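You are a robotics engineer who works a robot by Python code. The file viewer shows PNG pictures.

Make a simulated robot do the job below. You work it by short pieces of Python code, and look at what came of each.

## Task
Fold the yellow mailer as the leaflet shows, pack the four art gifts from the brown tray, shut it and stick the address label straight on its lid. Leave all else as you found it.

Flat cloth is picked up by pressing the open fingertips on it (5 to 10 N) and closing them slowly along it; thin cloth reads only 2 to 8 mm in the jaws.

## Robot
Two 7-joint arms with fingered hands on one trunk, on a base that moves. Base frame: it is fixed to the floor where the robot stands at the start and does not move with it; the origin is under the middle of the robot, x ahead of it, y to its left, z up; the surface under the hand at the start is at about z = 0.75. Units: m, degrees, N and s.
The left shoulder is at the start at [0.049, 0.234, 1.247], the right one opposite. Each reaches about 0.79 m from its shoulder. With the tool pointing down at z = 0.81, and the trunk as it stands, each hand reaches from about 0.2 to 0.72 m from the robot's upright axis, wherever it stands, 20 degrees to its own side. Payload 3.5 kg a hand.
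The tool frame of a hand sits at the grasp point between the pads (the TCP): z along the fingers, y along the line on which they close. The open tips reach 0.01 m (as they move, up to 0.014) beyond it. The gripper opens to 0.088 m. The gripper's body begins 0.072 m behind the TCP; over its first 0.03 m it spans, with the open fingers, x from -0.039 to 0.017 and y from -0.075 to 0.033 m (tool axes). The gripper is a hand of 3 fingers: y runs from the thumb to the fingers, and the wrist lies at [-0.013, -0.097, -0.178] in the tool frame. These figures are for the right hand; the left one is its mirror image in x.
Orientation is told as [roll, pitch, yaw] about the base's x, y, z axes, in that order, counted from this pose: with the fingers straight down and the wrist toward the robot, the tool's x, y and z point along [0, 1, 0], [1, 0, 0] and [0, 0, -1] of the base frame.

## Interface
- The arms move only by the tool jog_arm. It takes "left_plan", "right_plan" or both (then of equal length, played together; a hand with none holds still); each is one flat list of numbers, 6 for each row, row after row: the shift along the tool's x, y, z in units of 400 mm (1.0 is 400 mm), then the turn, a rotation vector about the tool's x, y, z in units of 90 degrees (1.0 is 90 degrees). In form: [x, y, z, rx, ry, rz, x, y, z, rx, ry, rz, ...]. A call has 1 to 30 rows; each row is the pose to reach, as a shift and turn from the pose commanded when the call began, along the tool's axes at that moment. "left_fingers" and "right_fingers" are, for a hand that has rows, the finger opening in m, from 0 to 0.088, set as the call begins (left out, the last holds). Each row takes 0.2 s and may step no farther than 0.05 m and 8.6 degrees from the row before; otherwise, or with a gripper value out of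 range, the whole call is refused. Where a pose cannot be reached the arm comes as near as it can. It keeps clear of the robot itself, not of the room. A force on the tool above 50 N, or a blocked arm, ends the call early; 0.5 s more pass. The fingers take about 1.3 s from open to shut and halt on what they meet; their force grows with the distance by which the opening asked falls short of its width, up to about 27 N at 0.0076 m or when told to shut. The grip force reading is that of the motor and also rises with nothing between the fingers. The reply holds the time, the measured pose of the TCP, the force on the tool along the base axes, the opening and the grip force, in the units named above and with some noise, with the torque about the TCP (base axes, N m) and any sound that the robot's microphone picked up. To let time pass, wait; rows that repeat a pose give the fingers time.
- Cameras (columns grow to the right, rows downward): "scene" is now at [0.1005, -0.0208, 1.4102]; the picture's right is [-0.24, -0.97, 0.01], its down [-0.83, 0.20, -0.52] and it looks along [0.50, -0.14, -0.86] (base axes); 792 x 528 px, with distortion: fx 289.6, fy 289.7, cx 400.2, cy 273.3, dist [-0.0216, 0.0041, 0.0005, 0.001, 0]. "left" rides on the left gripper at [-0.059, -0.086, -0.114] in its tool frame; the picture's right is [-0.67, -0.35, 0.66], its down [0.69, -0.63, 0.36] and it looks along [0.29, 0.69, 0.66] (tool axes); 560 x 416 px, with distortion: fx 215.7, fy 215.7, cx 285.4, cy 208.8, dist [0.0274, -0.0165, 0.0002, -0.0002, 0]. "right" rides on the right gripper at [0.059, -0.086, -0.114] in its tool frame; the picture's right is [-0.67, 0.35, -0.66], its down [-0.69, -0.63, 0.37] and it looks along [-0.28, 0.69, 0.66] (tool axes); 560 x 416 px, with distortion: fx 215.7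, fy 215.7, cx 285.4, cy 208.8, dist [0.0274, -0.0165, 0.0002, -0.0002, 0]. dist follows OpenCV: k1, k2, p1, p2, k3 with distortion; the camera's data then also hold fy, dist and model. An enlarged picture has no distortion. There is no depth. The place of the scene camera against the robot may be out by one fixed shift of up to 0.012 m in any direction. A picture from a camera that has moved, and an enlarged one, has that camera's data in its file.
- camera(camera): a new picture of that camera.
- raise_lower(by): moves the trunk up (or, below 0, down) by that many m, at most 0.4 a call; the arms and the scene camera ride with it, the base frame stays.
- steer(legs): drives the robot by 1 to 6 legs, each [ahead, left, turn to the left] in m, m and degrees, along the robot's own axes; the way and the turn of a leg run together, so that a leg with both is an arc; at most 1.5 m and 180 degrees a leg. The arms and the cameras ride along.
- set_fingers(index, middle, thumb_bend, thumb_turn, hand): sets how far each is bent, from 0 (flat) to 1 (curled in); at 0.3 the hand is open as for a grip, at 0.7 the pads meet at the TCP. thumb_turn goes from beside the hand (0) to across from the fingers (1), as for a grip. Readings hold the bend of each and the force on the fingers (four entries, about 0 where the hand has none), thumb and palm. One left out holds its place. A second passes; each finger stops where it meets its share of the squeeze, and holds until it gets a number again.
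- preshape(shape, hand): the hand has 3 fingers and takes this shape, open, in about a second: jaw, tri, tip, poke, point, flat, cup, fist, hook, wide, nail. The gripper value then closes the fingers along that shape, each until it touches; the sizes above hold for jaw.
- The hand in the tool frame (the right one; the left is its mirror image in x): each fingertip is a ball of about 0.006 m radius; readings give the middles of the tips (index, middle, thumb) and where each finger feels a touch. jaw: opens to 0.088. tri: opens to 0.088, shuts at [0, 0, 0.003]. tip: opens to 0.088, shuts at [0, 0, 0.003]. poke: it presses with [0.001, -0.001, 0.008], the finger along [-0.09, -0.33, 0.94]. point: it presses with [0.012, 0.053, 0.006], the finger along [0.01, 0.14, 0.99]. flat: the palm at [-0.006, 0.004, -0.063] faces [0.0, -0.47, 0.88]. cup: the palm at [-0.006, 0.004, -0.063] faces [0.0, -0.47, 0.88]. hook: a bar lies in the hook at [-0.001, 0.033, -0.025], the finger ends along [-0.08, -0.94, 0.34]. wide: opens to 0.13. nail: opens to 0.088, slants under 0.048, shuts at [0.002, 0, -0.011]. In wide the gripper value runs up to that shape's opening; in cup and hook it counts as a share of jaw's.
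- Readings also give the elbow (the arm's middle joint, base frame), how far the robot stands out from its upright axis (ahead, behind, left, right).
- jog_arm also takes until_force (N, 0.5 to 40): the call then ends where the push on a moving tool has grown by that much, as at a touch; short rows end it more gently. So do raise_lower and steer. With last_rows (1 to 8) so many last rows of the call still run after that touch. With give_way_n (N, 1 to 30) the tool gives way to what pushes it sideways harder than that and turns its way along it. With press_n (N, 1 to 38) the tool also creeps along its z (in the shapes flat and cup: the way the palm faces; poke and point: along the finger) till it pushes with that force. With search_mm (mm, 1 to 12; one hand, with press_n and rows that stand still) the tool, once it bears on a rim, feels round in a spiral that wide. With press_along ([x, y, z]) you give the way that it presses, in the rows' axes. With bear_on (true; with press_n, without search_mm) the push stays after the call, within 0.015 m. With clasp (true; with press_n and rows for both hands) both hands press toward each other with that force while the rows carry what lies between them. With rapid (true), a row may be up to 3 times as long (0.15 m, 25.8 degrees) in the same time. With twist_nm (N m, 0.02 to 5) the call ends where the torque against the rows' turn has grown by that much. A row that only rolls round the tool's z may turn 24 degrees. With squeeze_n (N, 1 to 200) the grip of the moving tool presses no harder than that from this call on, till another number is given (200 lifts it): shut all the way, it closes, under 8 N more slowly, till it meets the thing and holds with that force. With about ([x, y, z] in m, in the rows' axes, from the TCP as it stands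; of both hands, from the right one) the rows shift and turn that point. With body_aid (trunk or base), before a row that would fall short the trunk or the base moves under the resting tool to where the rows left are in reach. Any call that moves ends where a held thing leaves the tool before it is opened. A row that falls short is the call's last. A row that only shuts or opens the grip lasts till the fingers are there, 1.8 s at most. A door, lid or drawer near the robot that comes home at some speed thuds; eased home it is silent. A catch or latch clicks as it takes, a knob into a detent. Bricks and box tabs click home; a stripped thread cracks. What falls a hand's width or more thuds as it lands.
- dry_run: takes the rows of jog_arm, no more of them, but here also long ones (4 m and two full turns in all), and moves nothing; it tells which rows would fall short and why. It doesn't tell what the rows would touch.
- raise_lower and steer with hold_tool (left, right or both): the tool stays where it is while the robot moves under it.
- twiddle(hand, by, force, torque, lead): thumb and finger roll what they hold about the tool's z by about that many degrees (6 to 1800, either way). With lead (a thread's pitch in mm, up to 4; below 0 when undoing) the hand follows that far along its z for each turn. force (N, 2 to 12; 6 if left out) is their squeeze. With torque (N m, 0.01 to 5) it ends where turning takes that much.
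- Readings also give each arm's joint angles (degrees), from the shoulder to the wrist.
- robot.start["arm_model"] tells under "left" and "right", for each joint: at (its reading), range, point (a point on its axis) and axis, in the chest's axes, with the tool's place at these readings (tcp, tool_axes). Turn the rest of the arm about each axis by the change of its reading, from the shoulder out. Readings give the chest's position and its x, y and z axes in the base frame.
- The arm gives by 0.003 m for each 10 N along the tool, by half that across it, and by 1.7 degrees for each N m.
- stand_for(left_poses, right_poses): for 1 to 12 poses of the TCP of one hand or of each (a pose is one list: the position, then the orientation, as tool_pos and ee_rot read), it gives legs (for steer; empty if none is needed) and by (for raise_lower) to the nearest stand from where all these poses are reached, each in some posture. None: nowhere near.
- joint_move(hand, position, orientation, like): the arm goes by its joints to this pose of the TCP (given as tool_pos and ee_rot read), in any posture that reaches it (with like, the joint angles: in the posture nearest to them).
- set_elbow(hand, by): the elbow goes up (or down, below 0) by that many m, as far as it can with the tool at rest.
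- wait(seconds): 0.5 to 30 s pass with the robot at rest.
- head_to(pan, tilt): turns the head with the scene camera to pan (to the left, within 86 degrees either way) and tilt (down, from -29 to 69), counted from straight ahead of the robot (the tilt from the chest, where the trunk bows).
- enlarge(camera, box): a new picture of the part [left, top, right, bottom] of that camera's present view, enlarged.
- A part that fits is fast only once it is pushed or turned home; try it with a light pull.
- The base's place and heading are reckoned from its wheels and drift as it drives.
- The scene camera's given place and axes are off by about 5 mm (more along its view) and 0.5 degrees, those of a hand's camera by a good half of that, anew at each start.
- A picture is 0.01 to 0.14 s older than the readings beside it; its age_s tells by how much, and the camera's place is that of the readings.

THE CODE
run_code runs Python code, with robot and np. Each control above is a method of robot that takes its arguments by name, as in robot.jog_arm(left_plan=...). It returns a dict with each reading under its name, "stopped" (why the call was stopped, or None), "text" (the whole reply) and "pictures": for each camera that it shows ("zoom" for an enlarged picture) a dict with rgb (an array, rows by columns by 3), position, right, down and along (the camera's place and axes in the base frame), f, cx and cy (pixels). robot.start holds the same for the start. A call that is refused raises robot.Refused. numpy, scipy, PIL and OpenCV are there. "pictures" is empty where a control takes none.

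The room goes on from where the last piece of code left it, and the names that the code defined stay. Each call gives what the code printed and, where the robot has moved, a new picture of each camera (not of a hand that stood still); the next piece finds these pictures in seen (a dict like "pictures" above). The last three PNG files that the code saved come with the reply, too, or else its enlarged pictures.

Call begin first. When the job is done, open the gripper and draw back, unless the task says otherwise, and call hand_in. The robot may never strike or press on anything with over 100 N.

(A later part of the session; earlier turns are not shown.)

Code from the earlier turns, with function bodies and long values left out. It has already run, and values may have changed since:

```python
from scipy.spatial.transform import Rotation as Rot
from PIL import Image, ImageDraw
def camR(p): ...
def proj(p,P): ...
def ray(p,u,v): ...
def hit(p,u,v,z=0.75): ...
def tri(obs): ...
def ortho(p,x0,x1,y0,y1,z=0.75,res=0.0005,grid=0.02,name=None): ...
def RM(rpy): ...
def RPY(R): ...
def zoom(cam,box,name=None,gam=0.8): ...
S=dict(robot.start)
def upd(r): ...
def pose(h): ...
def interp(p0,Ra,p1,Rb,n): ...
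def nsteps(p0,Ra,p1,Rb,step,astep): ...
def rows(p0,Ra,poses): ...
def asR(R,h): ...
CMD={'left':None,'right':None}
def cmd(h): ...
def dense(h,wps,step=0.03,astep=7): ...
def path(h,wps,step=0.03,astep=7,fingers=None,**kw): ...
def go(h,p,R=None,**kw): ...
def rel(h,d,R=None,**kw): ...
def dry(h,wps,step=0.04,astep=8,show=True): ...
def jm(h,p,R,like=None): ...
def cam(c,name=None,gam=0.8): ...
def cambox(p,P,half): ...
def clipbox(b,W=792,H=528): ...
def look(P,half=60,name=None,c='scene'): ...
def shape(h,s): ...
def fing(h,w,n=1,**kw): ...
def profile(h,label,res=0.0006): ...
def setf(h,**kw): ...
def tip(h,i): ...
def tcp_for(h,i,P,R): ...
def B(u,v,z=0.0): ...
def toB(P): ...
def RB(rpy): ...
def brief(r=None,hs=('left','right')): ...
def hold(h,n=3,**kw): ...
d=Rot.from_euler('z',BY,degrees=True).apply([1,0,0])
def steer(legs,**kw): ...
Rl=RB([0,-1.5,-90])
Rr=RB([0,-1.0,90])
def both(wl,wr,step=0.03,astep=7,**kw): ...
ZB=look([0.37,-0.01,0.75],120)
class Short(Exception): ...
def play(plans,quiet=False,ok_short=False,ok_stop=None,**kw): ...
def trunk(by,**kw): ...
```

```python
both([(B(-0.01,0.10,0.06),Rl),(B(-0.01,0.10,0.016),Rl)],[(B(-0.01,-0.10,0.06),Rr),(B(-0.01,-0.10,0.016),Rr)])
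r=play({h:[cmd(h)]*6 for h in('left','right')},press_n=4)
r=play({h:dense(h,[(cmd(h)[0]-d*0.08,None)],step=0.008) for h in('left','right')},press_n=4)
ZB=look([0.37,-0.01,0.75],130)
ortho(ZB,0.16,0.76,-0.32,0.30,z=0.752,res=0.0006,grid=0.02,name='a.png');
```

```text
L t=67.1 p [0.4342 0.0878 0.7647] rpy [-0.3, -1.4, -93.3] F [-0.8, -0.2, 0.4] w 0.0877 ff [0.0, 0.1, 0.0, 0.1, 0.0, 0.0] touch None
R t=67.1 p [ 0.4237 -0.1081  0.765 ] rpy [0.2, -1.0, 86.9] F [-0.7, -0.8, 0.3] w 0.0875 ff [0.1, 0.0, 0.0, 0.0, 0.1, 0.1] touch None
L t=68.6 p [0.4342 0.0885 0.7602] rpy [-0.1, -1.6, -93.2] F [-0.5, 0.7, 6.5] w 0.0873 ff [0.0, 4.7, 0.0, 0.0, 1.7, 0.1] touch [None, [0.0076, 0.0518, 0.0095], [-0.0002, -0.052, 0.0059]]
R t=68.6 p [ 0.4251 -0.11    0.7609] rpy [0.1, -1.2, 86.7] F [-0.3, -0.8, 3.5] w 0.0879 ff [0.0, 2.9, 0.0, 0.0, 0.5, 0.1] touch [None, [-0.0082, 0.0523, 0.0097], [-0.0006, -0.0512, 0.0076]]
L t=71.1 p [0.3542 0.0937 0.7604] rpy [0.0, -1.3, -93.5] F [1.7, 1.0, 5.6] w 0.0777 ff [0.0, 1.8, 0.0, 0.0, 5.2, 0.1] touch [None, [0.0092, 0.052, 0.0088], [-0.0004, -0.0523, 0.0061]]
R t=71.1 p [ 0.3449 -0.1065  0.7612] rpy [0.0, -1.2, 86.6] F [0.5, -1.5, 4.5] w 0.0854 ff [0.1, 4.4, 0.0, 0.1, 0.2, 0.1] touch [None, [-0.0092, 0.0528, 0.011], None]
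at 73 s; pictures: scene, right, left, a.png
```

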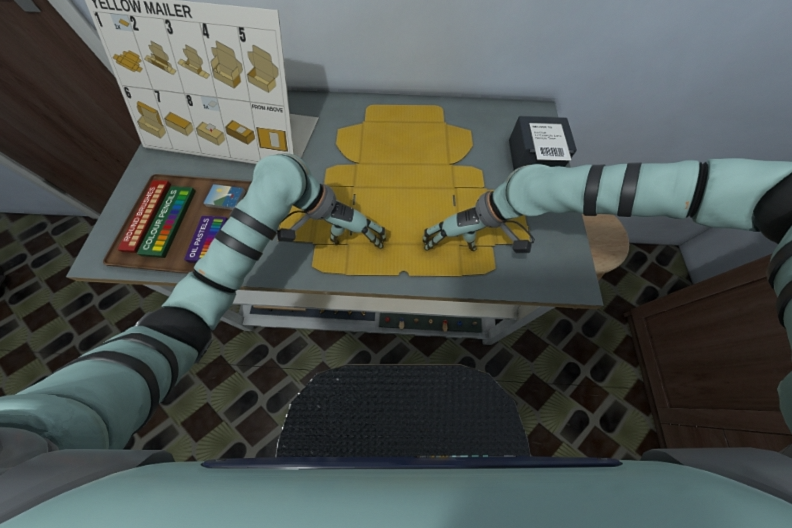

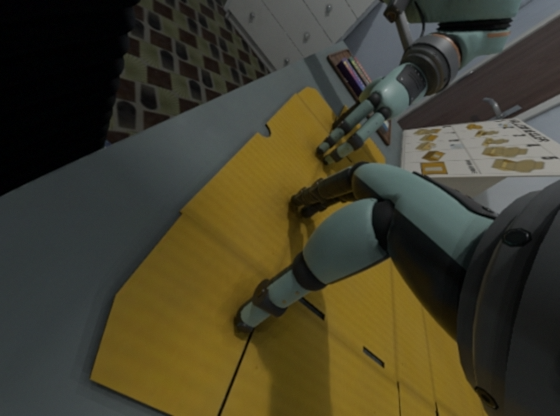

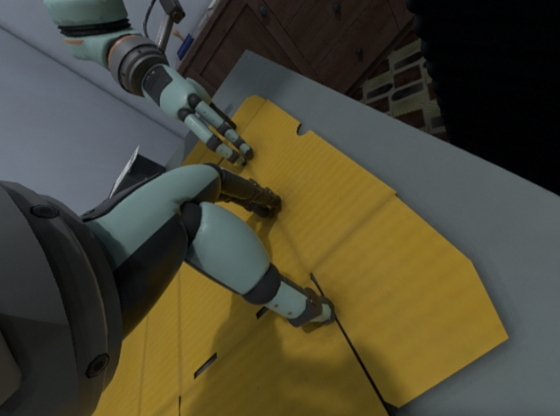

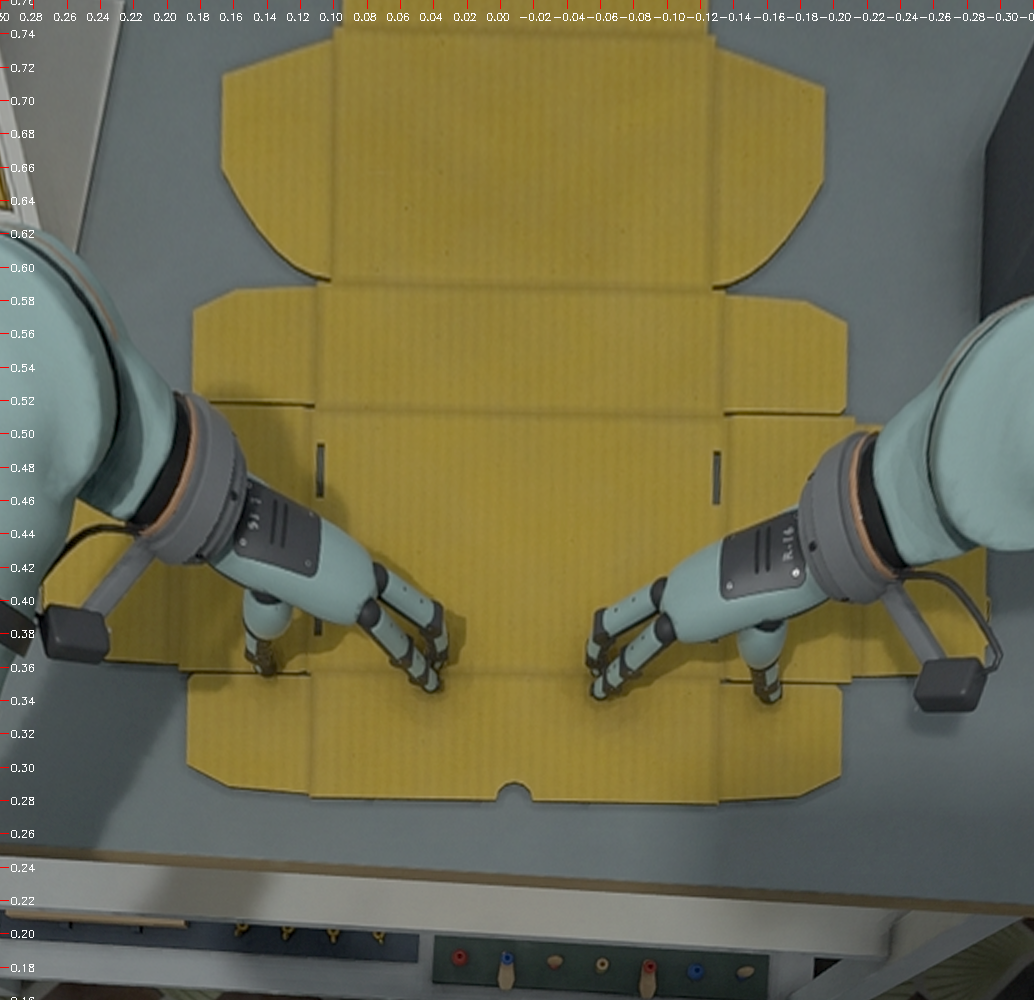

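```python
play({h:dense(h,[(cmd(h)[0]+[0,0,0.04],None)]) for h in('left','right')},quiet=True)
BC=np.array([0.434,-0.011,0.75]); BY=-1.0
Rl=RB([0,0,-90]); Rr=RB([0,0,90])
both([(B(-0.01,0.125,0.05),Rl)],[(B(-0.01,-0.125,0.05),Rr)])
shape('left','wide'); shape('right','wide')
ims=[profile('right','wide')]
Image.fromarray(np.hstack(ims)).save('a.png')
```

```text
L t=76.8 p [0.4251 0.1138 0.7983] rpy [-0.4, -0.5, -90.6] F [1.0, -0.2, 0.2] w 0.0864 ff [0.0, 0.0, 0.1, 0.1, 0.0, 0.1] touch None
R t=76.8 p [ 0.4204 -0.135   0.7987] rpy [0.1, -0.1, 89.4] F [-0.5, 0.5, -0.2] w 0.0826 ff [0.0, 0.0, 0.0, 0.1, 0.0, 0.1] touch None
wide [0.14, 0.16, 0.0, 1.0] [[-0.0052, 0.0688, -0.0106], [0.0091, 0.0703, -0.0101], [0.0001, -0.0699, -0.0123]] 0.1267
wide [0.14, 0.16, 0.0, 1.0] [[0.0045, 0.069, -0.0113], [-0.0102, 0.0701, -0.0104], [-0.0011, -0.0697, -0.0116]] 0.1281
at 79 s; pictures: scene, right, left, a.png
```

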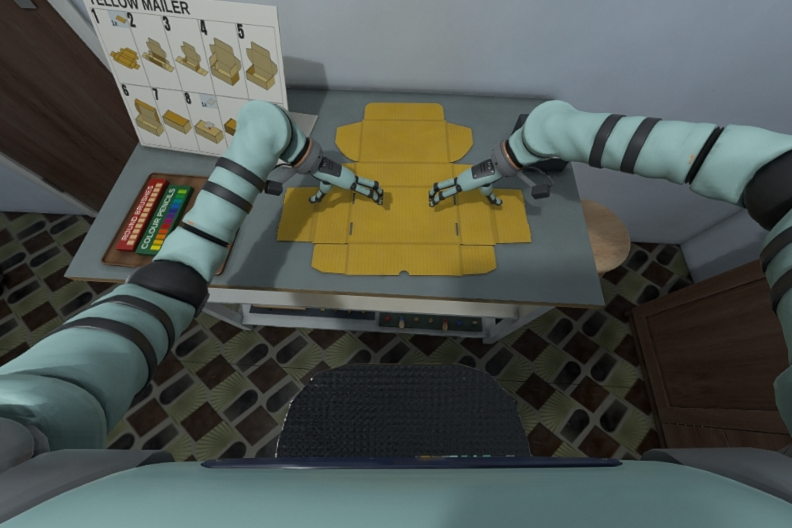

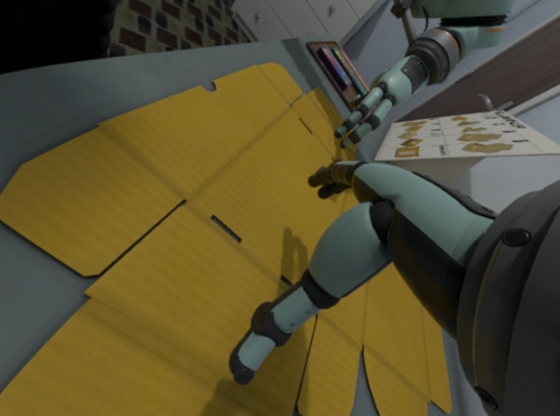

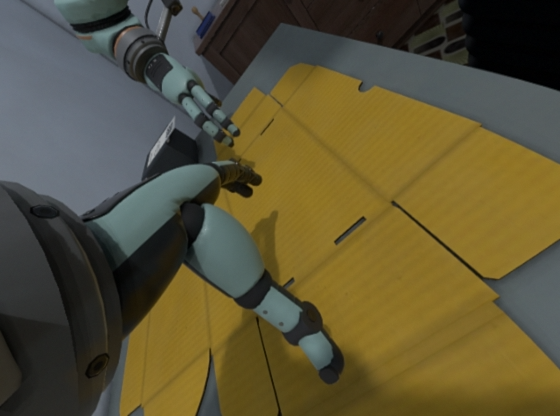

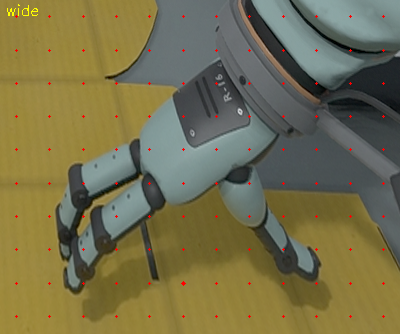

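```python
Rl=RB([0,-1,-90]); Rr=RB([0,-1,90])
both([(B(-0.01,0.125,0.002),Rl)],[(B(-0.01,-0.125,0.002),Rr)],step=0.02)
r=play({h:[cmd(h)]*6 for h in('left','right')},press_n=3)
r=play({h:dense(h,[(cmd(h)[0]-d*0.04,None)],step=0.008) for h in('left','right')},press_n=3)
ZB=look([0.37,-0.01,0.75],130)
ortho(ZB,0.16,0.76,-0.32,0.30,z=0.752,res=0.0006,grid=0.02,name='a.png');
```

```text
L t=79.6 p [0.4273 0.1141 0.7511] rpy [-0.6, -1.0, -90.7] F [-0.4, -0.2, 0.3] w 0.1298 ff [0.0, 0.0, 0.0, 0.0, 0.0, 0.0] touch None
R t=79.6 p [ 0.4226 -0.1334  0.7497] rpy [0.2, -0.7, 89.4] F [0.6, -0.4, 0.4] w 0.129 ff [0.1, 0.0, 0.1, 0.0, 0.0, 0.1] touch None
L t=81.3 p [0.4254 0.1141 0.7471] rpy [-0.5, -0.9, -90.7] F [-0.5, -1.7, 2.1] w 0.1299 ff [0.0, 0.6, 0.0, 0.1, 1.6, 0.0] touch [None, [0.0096, 0.0743, -0.0057], [0.0001, -0.0715, -0.0072]]
R t=81.3 p [ 0.4208 -0.1343  0.7467] rpy [0.2, -0.8, 89.3] F [0.7, 0.2, 2.0] w 0.1296 ff [0.1, 1.1, 0.0, 0.1, 1.1, 0.1] touch [None, [-0.0083, 0.074, -0.0059], [-0.0001, -0.0706, -0.008]]
L t=82.7 p [0.3871 0.1158 0.7456] rpy [-0.2, -1.1, -90.8] F [1.4, -0.8, 4.1] w 0.1299 ff [0.1, 0.9, 0.0, 0.1, 2.9, 0.0] touch [None, [0.009, 0.0747, -0.0054], [-0.0001, -0.0713, -0.0092]]
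R t=82.7 p [ 0.3828 -0.1331  0.7467] rpy [0.1, -0.7, 89.2] F [0.3, 0.1, 2.7] w 0.1295 ff [0.0, 1.3, 0.1, 0.0, 1.2, 0.0] touch [None, [-0.009, 0.0743, -0.006], [0.0004, -0.071, -0.0075]]
at 83 s; pictures: scene, right, left, a.png
```

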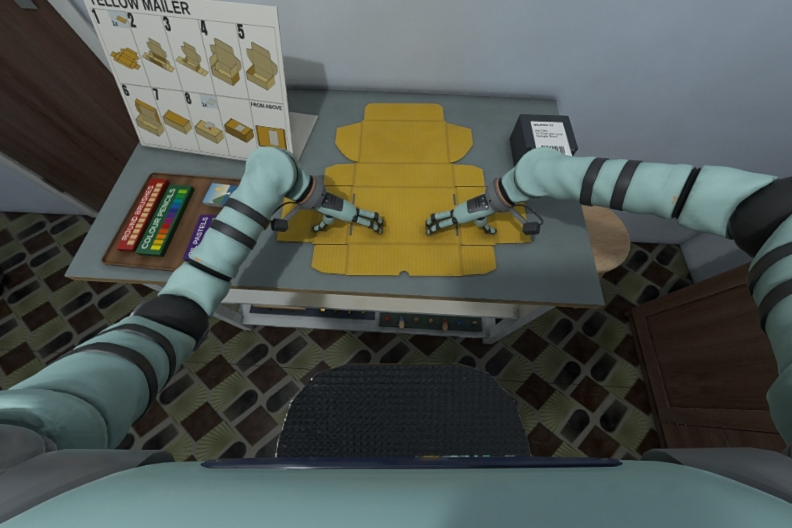

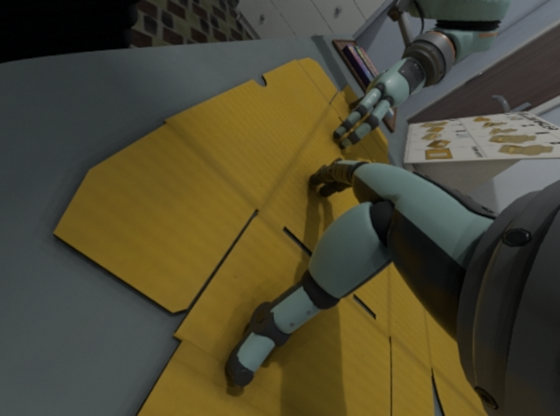

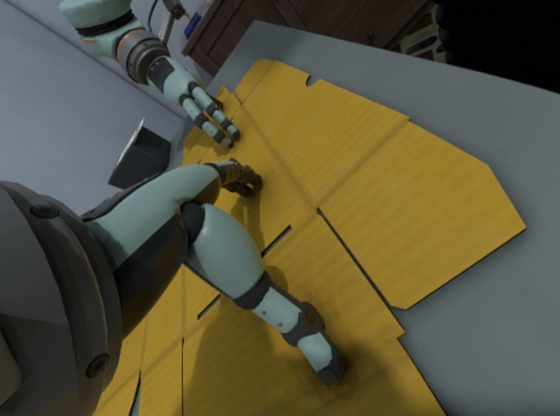

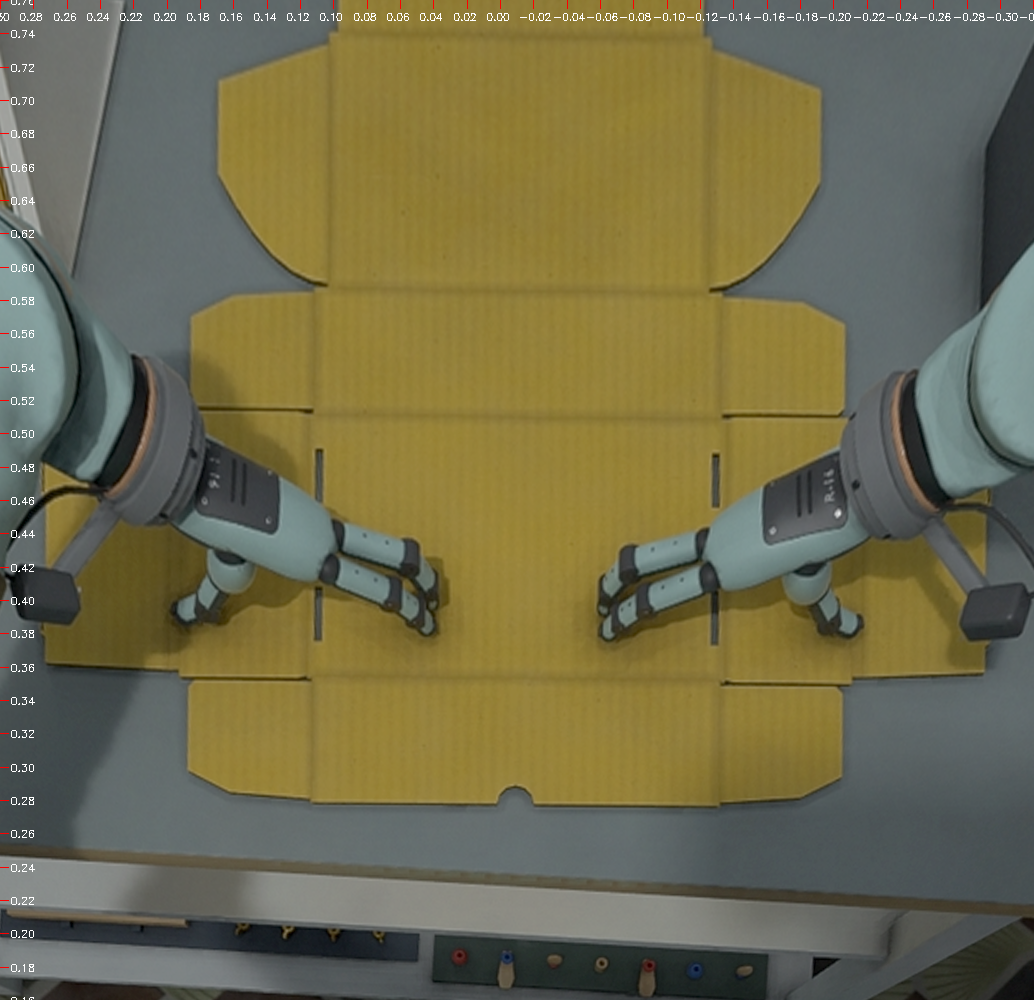

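```python
play({h:dense(h,[(cmd(h)[0]+[0,0,0.025],None)]) for h in('left','right')},quiet=True)
BC=np.array([0.432,-0.010,0.75]); BY=-0.5
Rl=RB([0,-10,-90]); Rr=RB([0,-10,90])
both([(tcp_for('left',2,B(0.0,0.17,0.03),Rl),Rl),(tcp_for('left',2,B(0.0,0.17,0.011),Rl),Rl)],[(tcp_for('right',2,B(0.0,-0.17,0.03),Rr),Rr),(tcp_for('right',2,B(0.0,-0.17,0.011),Rr),Rr)],step=0.02)
r=play({h:[cmd(h)]*6 for h in('left','right')},press_n=4)
r=play({h:dense(h,[(cmd(h)[0]-d*0.03,None)],step=0.005) for h in('left','right')},press_n=4)
ZB=look([0.37,-0.01,0.75],130)
ortho(ZB,0.16,0.76,-0.32,0.30,z=0.752,res=0.0006,grid=0.02,name='a.png');
```

```text
L t=84.5 p [0.4333 0.089  0.7631] rpy [-0.2, -10.2, -90.6] F [-0.2, -0.3, -0.2] w 0.1299 ff [0.1, 0.0, 0.0, 0.0, 0.1, 0.0] touch None
R t=84.5 p [ 0.4321 -0.1067  0.7586] rpy [0.1, -10.2, 89.6] F [-0.1, -0.3, 0.5] w 0.1291 ff [0.1, 0.0, 0.1, 0.0, 0.2, 0.0] touch None
L t=86.2 p [0.4328 0.0887 0.7568] rpy [-0.1, -9.8, -90.6] F [1.1, 0.5, 2.6] w 0.1299 ff [0.0, 0.1, 0.0, 0.0, 2.7, 0.0] touch [None, None, [-0.0001, -0.0712, -0.0075]]
R t=86.2 p [ 0.4321 -0.1056  0.7569] rpy [-0.1, -9.7, 89.6] F [0.2, -0.9, 2.3] w 0.1292 ff [0.0, 0.0, 0.0, 0.1, 3.1, 0.0] touch [None, None, [-0.0004, -0.0718, -0.0087]]
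L t=87.9 p [0.4021 0.0895 0.7578] rpy [0.1, -9.6, -90.7] F [1.1, -0.7, 3.8] w 0.1297 ff [0.1, 0.1, 0.0, 0.1, 3.4, 0.0] touch [None, None, [-0.0003, -0.0717, -0.0092]]
R t=87.9 p [ 0.4024 -0.1046  0.7569] rpy [-0.1, -9.6, 89.7] F [1.7, 0.3, 3.8] w 0.1292 ff [0.0, 0.0, 0.0, 0.1, 4.1, 0.0] touch [None, None, [-0.0003, -0.0719, -0.0074]]
at 88 s; pictures: scene, right, left, a.png
```

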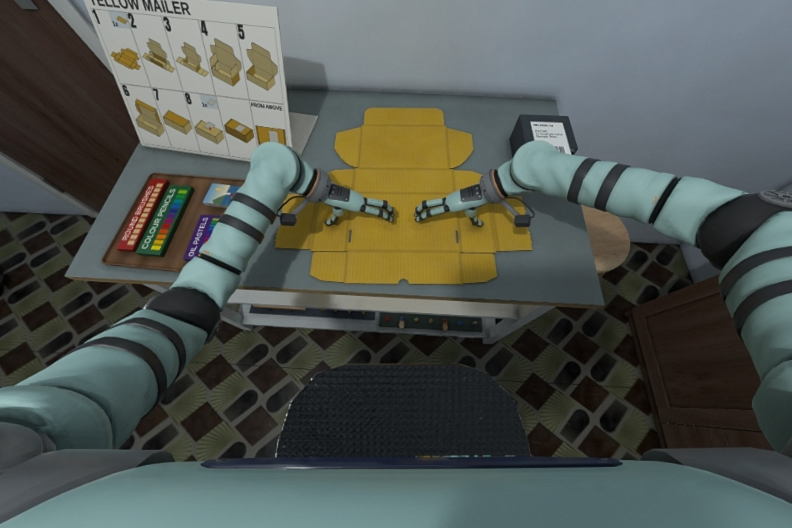

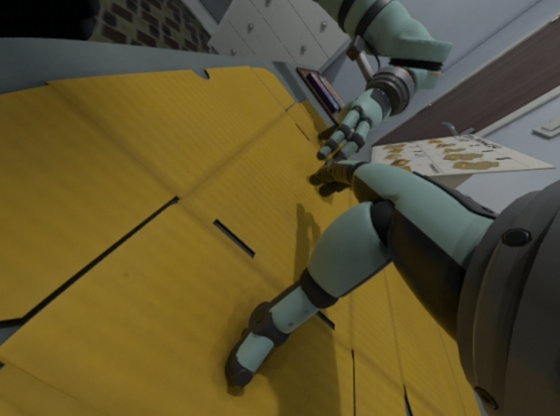

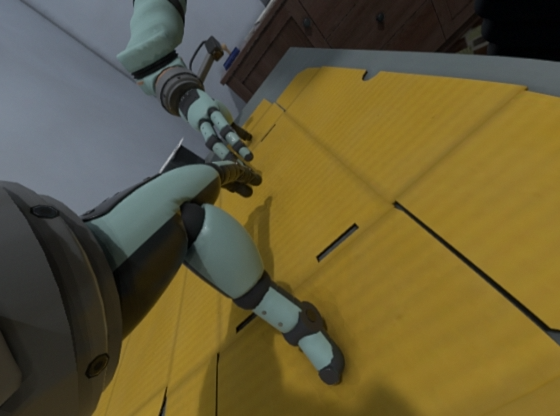

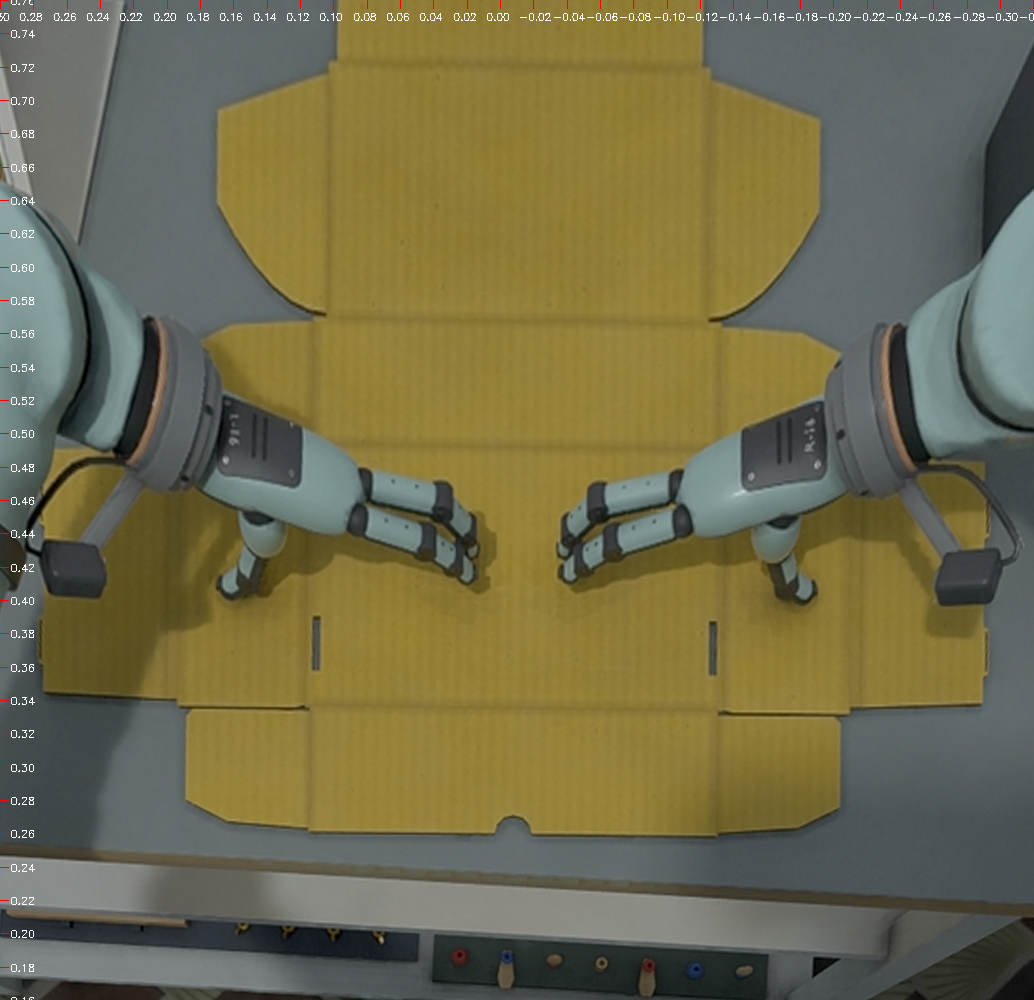

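```python
r=play({h:dense(h,[(cmd(h)[0]+[-0.062,0,0],None)],step=0.005) for h in('left','right')},press_n=4)
ZB=look([0.33,-0.01,0.75],140)
ortho(ZB,0.12,0.72,-0.32,0.30,z=0.752,res=0.0006,grid=0.02,name='a.png');
```

```text
L t=91.0 p [0.3405 0.0878 0.7571] rpy [0.1, -9.5, -90.7] F [1.1, -0.5, 5.1] w 0.1299 ff [0.0, 0.0, 0.1, 0.0, 5.5, 0.0] touch [None, None, [0.0009, -0.0713, -0.0073]]
R t=91.0 p [ 0.3404 -0.1041  0.7567] rpy [-0.1, -9.6, 89.8] F [2.1, -0.1, 3.7] w 0.1289 ff [0.0, 0.0, 0.0, 0.1, 4.3, 0.1] touch [None, None, [0.0008, -0.072, -0.0074]]
at 91 s; pictures: scene, right, left, a.png
```

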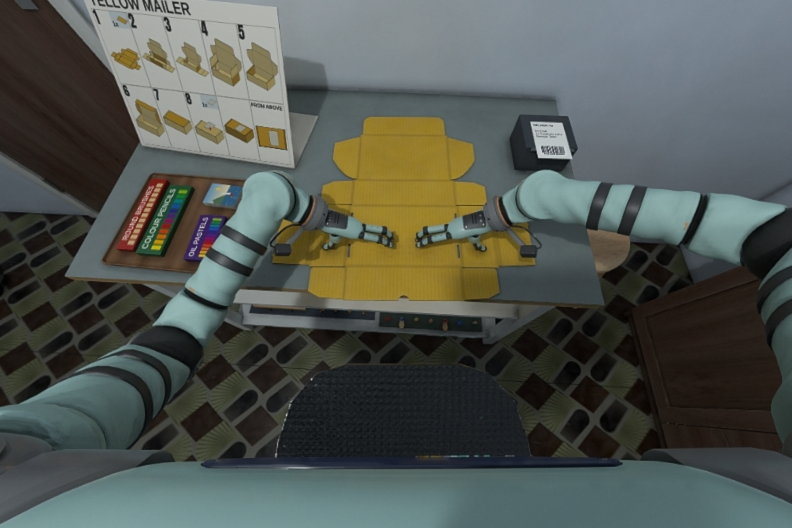

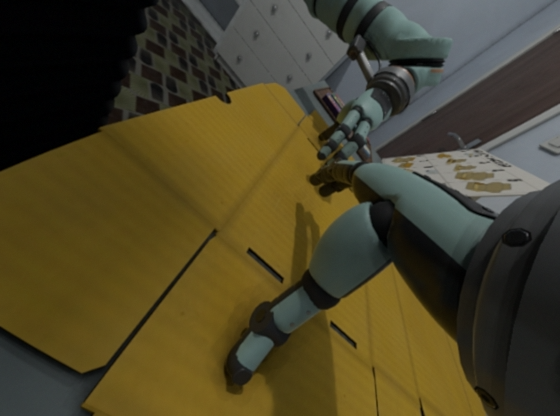

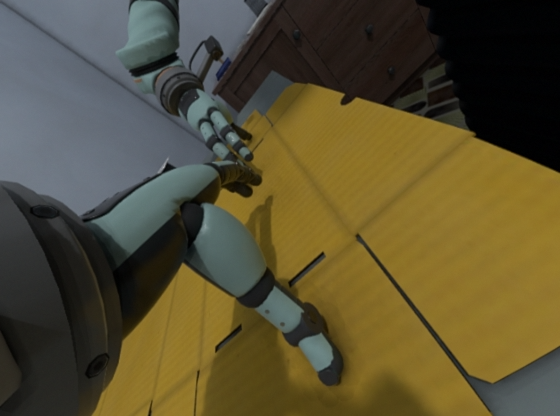

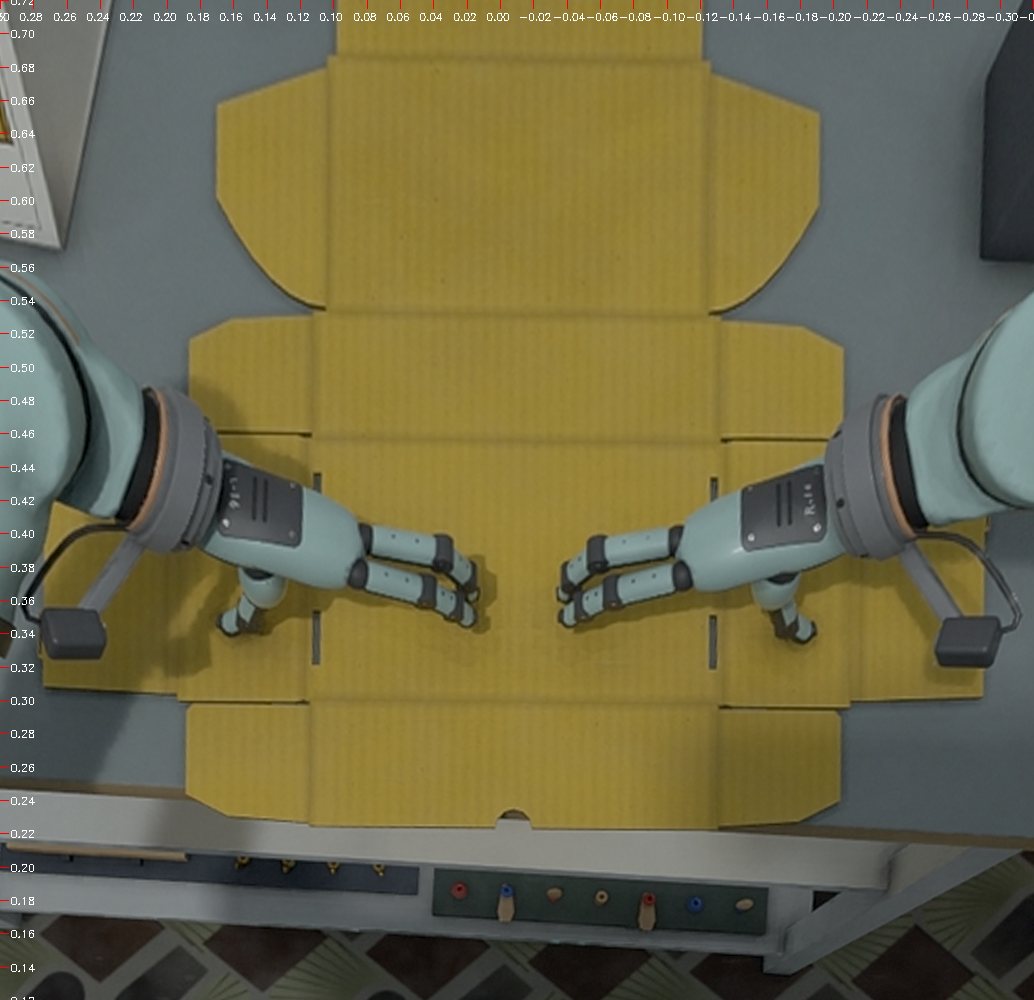

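```python
r=play({h:[cmd(h)]*3+dense(h,[(cmd(h)[0]+[-0.03,0,0],None)],step=0.003) for h in('left','right')},press_n=7)
ZB=look([0.33,-0.01,0.75],140)
ortho(ZB,0.12,0.72,-0.32,0.30,z=0.752,res=0.0006,grid=0.02,name='a.png');
```

```text
L t=94.1 p [0.3115 0.0893 0.7566] rpy [0.1, -9.1, -90.8] F [1.9, -0.8, 7.6] w 0.1296 ff [0.0, 0.1, 0.0, 0.0, 7.0, 0.0] touch [None, None, [-0.0001, -0.0724, -0.0087]]
R t=94.1 p [ 0.3109 -0.1042  0.756 ] rpy [-0.2, -9.2, 89.8] F [2.2, 0.7, 7.8] w 0.1293 ff [0.0, 0.0, 0.1, 0.0, 8.0, 0.0] touch [None, None, [-0.0005, -0.0725, -0.008]]
at 94 s; pictures: scene, right, left, a.png
```

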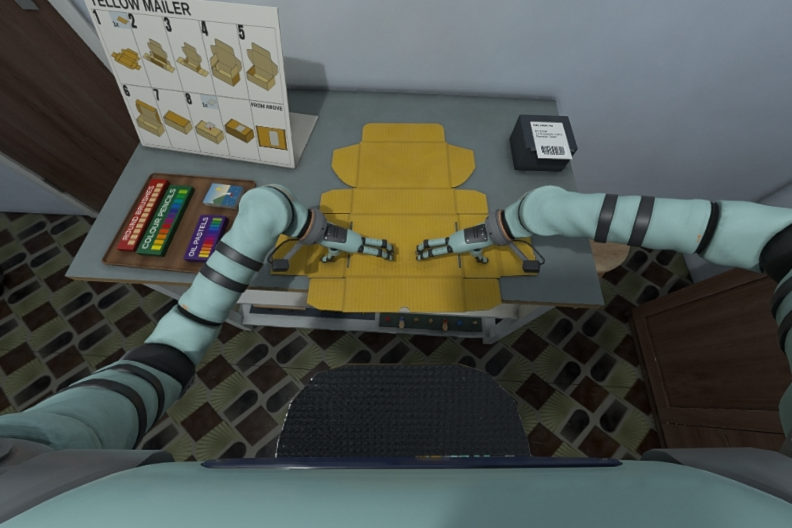

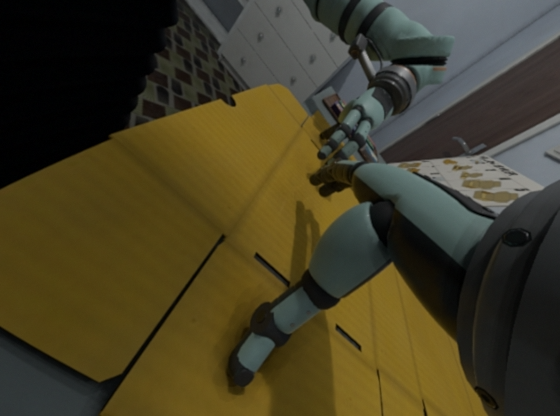

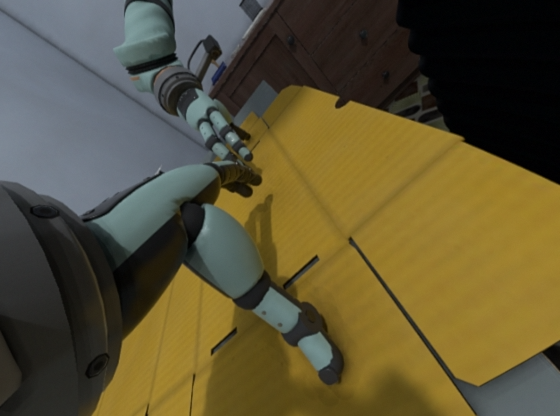

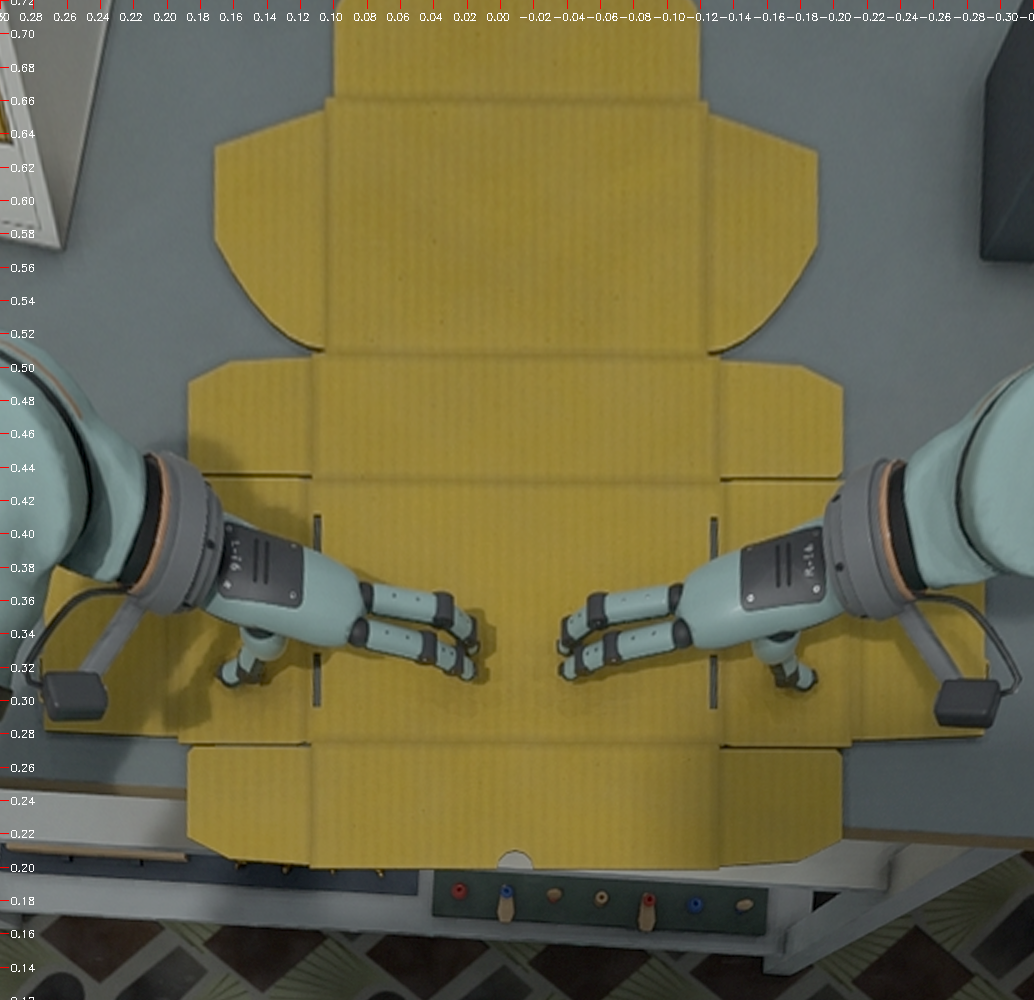

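```python
play({h:dense(h,[(cmd(h)[0]+[0,0,0.04],None)]) for h in('left','right')},quiet=True)
BC=np.array([0.353,-0.009,0.75]); BY=-0.3
go('right',[0.27,-0.16,0.86],RB([0,-10,45]),quiet=True)
Rl=RB([0,-3,-90])
path('left',[(tcp_for('left',2,B(0.045,0.105,0.04),Rl),Rl),(tcp_for('left',2,B(0.045,0.105,0.011),Rl),Rl)],step=0.02,quiet=True)
hold('left',8,press_n=9,bear_on=True)
shape('right','nail'); fing('right',0.04,quiet=True); setf('right',index=0.0,middle=0.0)
Rf=RB([0,-12,15])
dry('right',[(tcp_for('right',2,[0.18,-0.095,0.80],Rf),Rf),(tcp_for('right',2,[0.18,-0.095,0.738],Rf),Rf)])
```

```text
L t=101.3 p [0.397  0.0247 0.7469] rpy [0.0, -3.0, -89.6] F [0.0, 0.1, 8.4] w 0.1298 ff [0.1, 0.1, 0.0, 0.0, 8.3, 0.0] touch [None, None, [0.0001, -0.0712, -0.0086]]
nail [0.31, 0.91, 0.27, 0.99] [[0.0002, 0.0499, 0.0018], [-0.0062, -0.0017, -0.0364], [0.0005, -0.0516, 0.0007]] 0.0776
right [0.07, 0.27, 0.39, 1.0] [[0.0092, 0.0747, -0.0156], [-0.0079, 0.0543, -0.0055], [-0.0005, -0.0271, -0.0114]]
dry right every row is in reach
right fingertips at the last pose, as now bent (base frame): [[0.272, -0.06, 0.761], [0.259, -0.081, 0.747], [0.179, -0.093, 0.735]]
at 106 s; pictures: scene, right, left
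```

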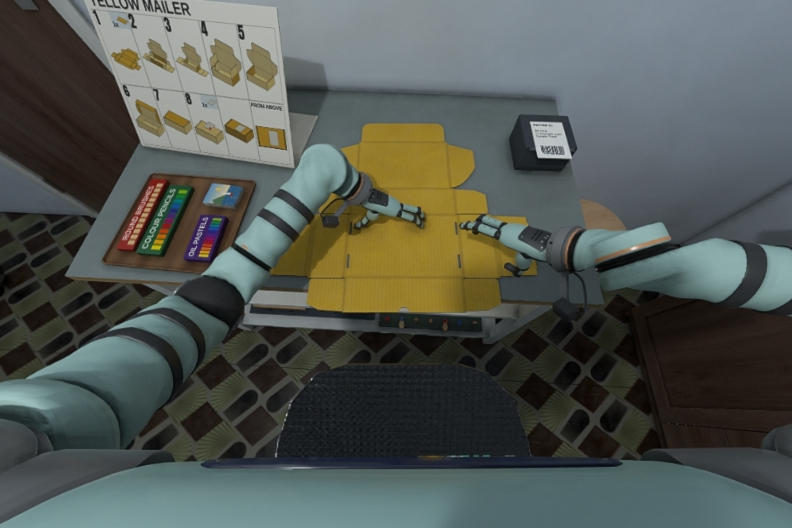

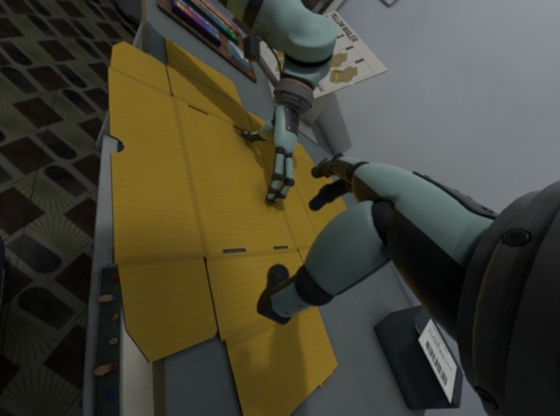

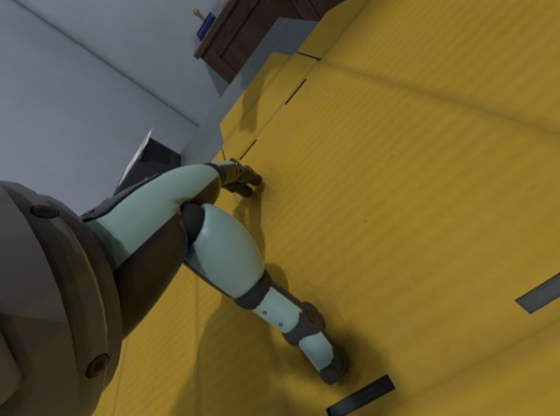

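```python
def wait(s=0.5):
    return upd(robot.wait(seconds=s))
wait(0.5); print(S['right_fingertips'])
def tipgo(h,i,P,R,**kw): return go(h,tcp_for(h,i,P,R),R,**kw)
def tippath(h,i,wps,**kw): return path(h,[(tcp_for(h,i,P,R),R) for P,R in wps],**kw)
Rf=RB([0,-12,15])
tippath('right',2,[([0.182,-0.095,0.81],Rf),([0.182,-0.095,0.77],Rf)],quiet=True)
tipgo('right',2,[0.182,-0.095,0.739],Rf,step=0.008)
print([tip('right',i) for i in range(3)])
tipgo('right',2,[0.209,-0.095,0.739],Rf,step=0.006)
print([tip('right',i) for i in range(3)])
zoom('right',[160,160,400,340],'a.png',0.6);
```

```text
[[0.0098, 0.0813, -0.0204], [-0.0084, 0.0655, -0.0059], [-0.0005, -0.0271, -0.0114]]
R t=110.2 p [ 0.2076 -0.0857  0.7315] rpy [1.1, -12.2, 14.1] F [0.3, -0.3, 0.1] w 0.093 ff [0.0, 0.1, 0.0, 0.1, 0.0, 0.1] touch None
[array([ 0.277 , -0.0578,  0.7698]), array([ 0.2909, -0.0744,  0.7653]), array([ 0.1798, -0.0934,  0.7369])]
R t=111.8 p [ 0.2344 -0.0851  0.7311] rpy [1.1, -12.1, 14.1] F [-0.6, 0.8, -0.3] w 0.093 ff [0.0, 0.0, 0.0, 0.0, 0.1, 0.1] touch None
[array([ 0.3038, -0.0572,  0.7693]), array([ 0.3177, -0.0738,  0.7648]), array([ 0.2066, -0.0928,  0.7366])]
at 112 s; pictures: scene, right, a.png
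```

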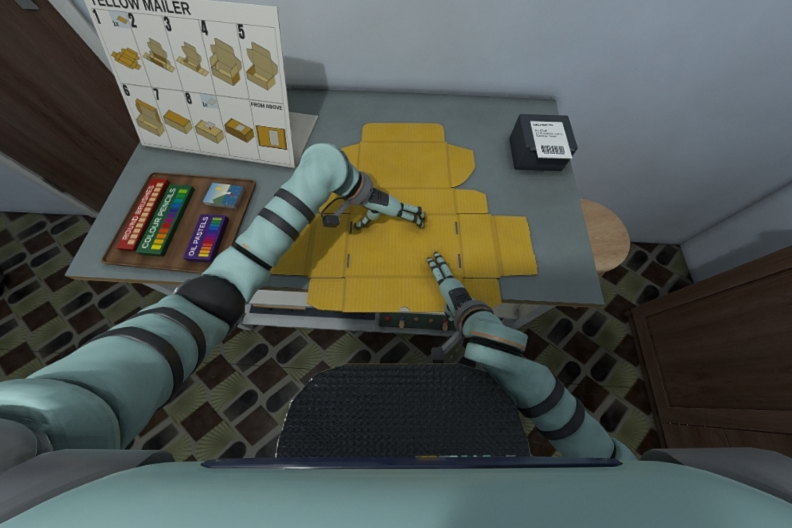

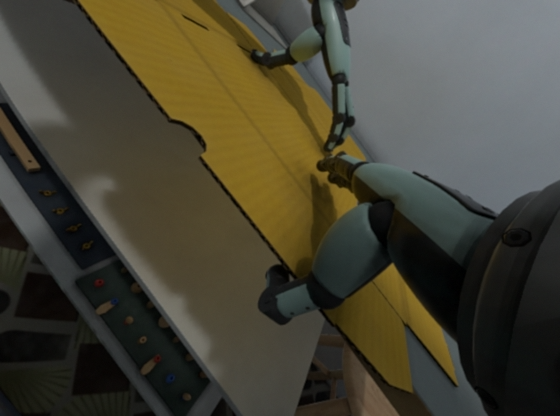

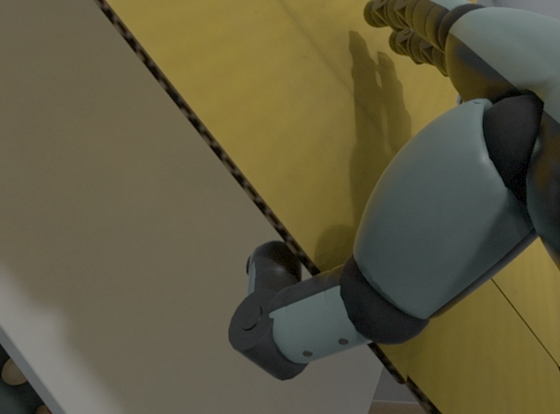

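```python
p=cam('right'); z=zoom('right',[160,160,400,340])
print(hit(z,280,226,0.752),hit(z,104,0,0.752))
def cmd(h):
    p,R=pose(h); c=CMD[h]
    if USECMD and c is not None and np.linalg.norm(c[0]-p)<0.006 and np.degrees(np.linalg.norm(Rot.from_matrix(c[1].T@R).as_rotvec()))<2.5: return c
    return p,R
USECMD=False
def arc_front(th,r=0.065,off=0.007,v=-0.085):
    t=np.radians(th)
    return B(-0.079-r*np.cos(t)-off*np.sin(t), v, 0.001+r*np.sin(t)-off*np.cos(t))
tippath('right',2,[(arc_front(t),Rf) for t in range(0,46,5)],step=0.01)
print(toB(tip('right',2)))
wait(1); brief()
```

```text
[ 0.206 -0.084  0.752] [ 0.2067 -0.0191  0.752 ]
R t=114.4 p [ 0.2497 -0.0878  0.7854] rpy [0.0, -12.1, 14.9] F [-3.9, -3.0, -1.4] w 0.0964 ff [0.0, 0.1, 0.1, 0.0, 5.1, 0.0] touch [None, None, [-0.0015, -0.0296, -0.0163]]
[-0.1328 -0.0885  0.0392]
L t=115.4 p [0.3964 0.0259 0.7517] rpy [-0.1, -3.0, -89.8] F [3.4, -1.2, 9.4] w 0.1298 ff [0.2, 0.5, 0.1, 0.1, 9.0, 0.0] touch 
R t=115.4 p [ 0.2499 -0.0876  0.7856] rpy [0.0, -12.0, 14.9] F [-3.8, -2.0, -1.7] w 0.0961 ff [0.0, 0.1, 0.1, 0.0, 4.9, 0.0] touch
at 115 s; pictures: scene, right, left, 156_zoom.png
```

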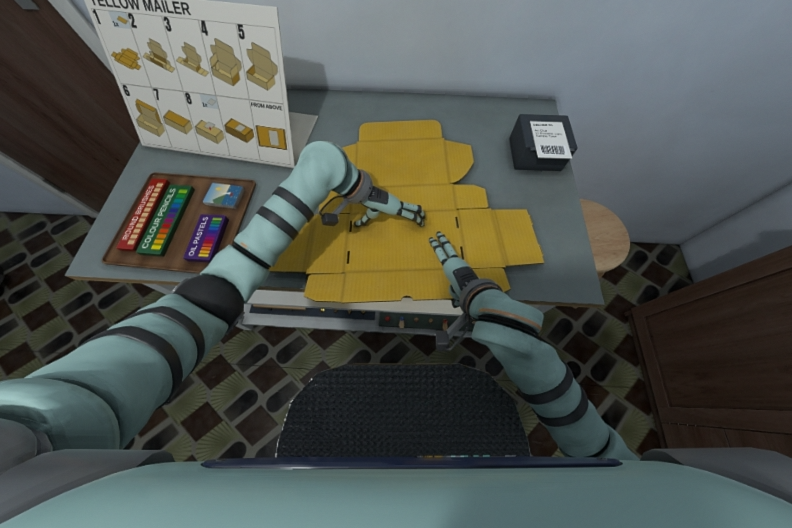

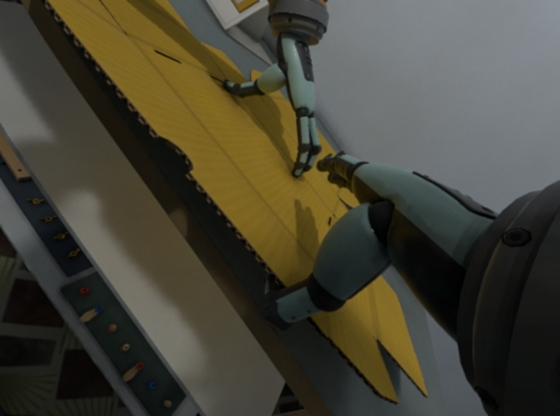

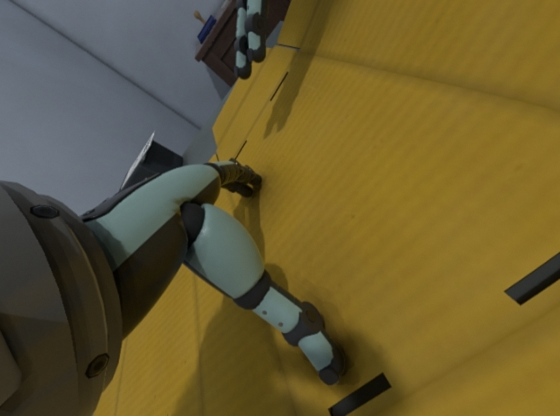

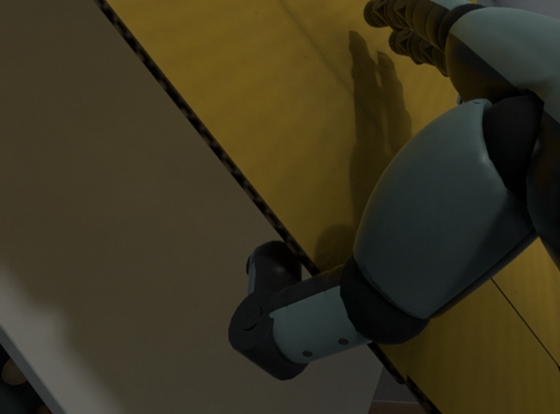

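```python
tippath('right',2,[(arc_front(t),Rf) for t in range(35,-1,-5)]+[([0.19,-0.095,0.739],Rf),([0.18,-0.095,0.739],Rf)],step=0.01)
rel('left',[0,0,0.035])
ZB=look([0.33,-0.01,0.75],140)
ortho(ZB,0.12,0.72,-0.32,0.30,z=0.752,res=0.0006,grid=0.02,name='a.png');
```

```text
R t=118.1 p [ 0.2107 -0.0849  0.7353] rpy [0.1, -11.9, 14.8] F [-0.2, -0.7, 0.3] w 0.0936 ff [0.1, 0.1, 0.1, 0.0, 0.0, 0.0] touch None
L t=119.4 p [0.3969 0.0244 0.7793] rpy [-0.1, -3.9, -89.6] F [-0.5, 0.7, -0.4] w 0.1295 ff [0.0, 0.0, 0.0, 0.1, 0.0, 0.0] touch None
at 119 s; pictures: scene, right, left, a.png
```

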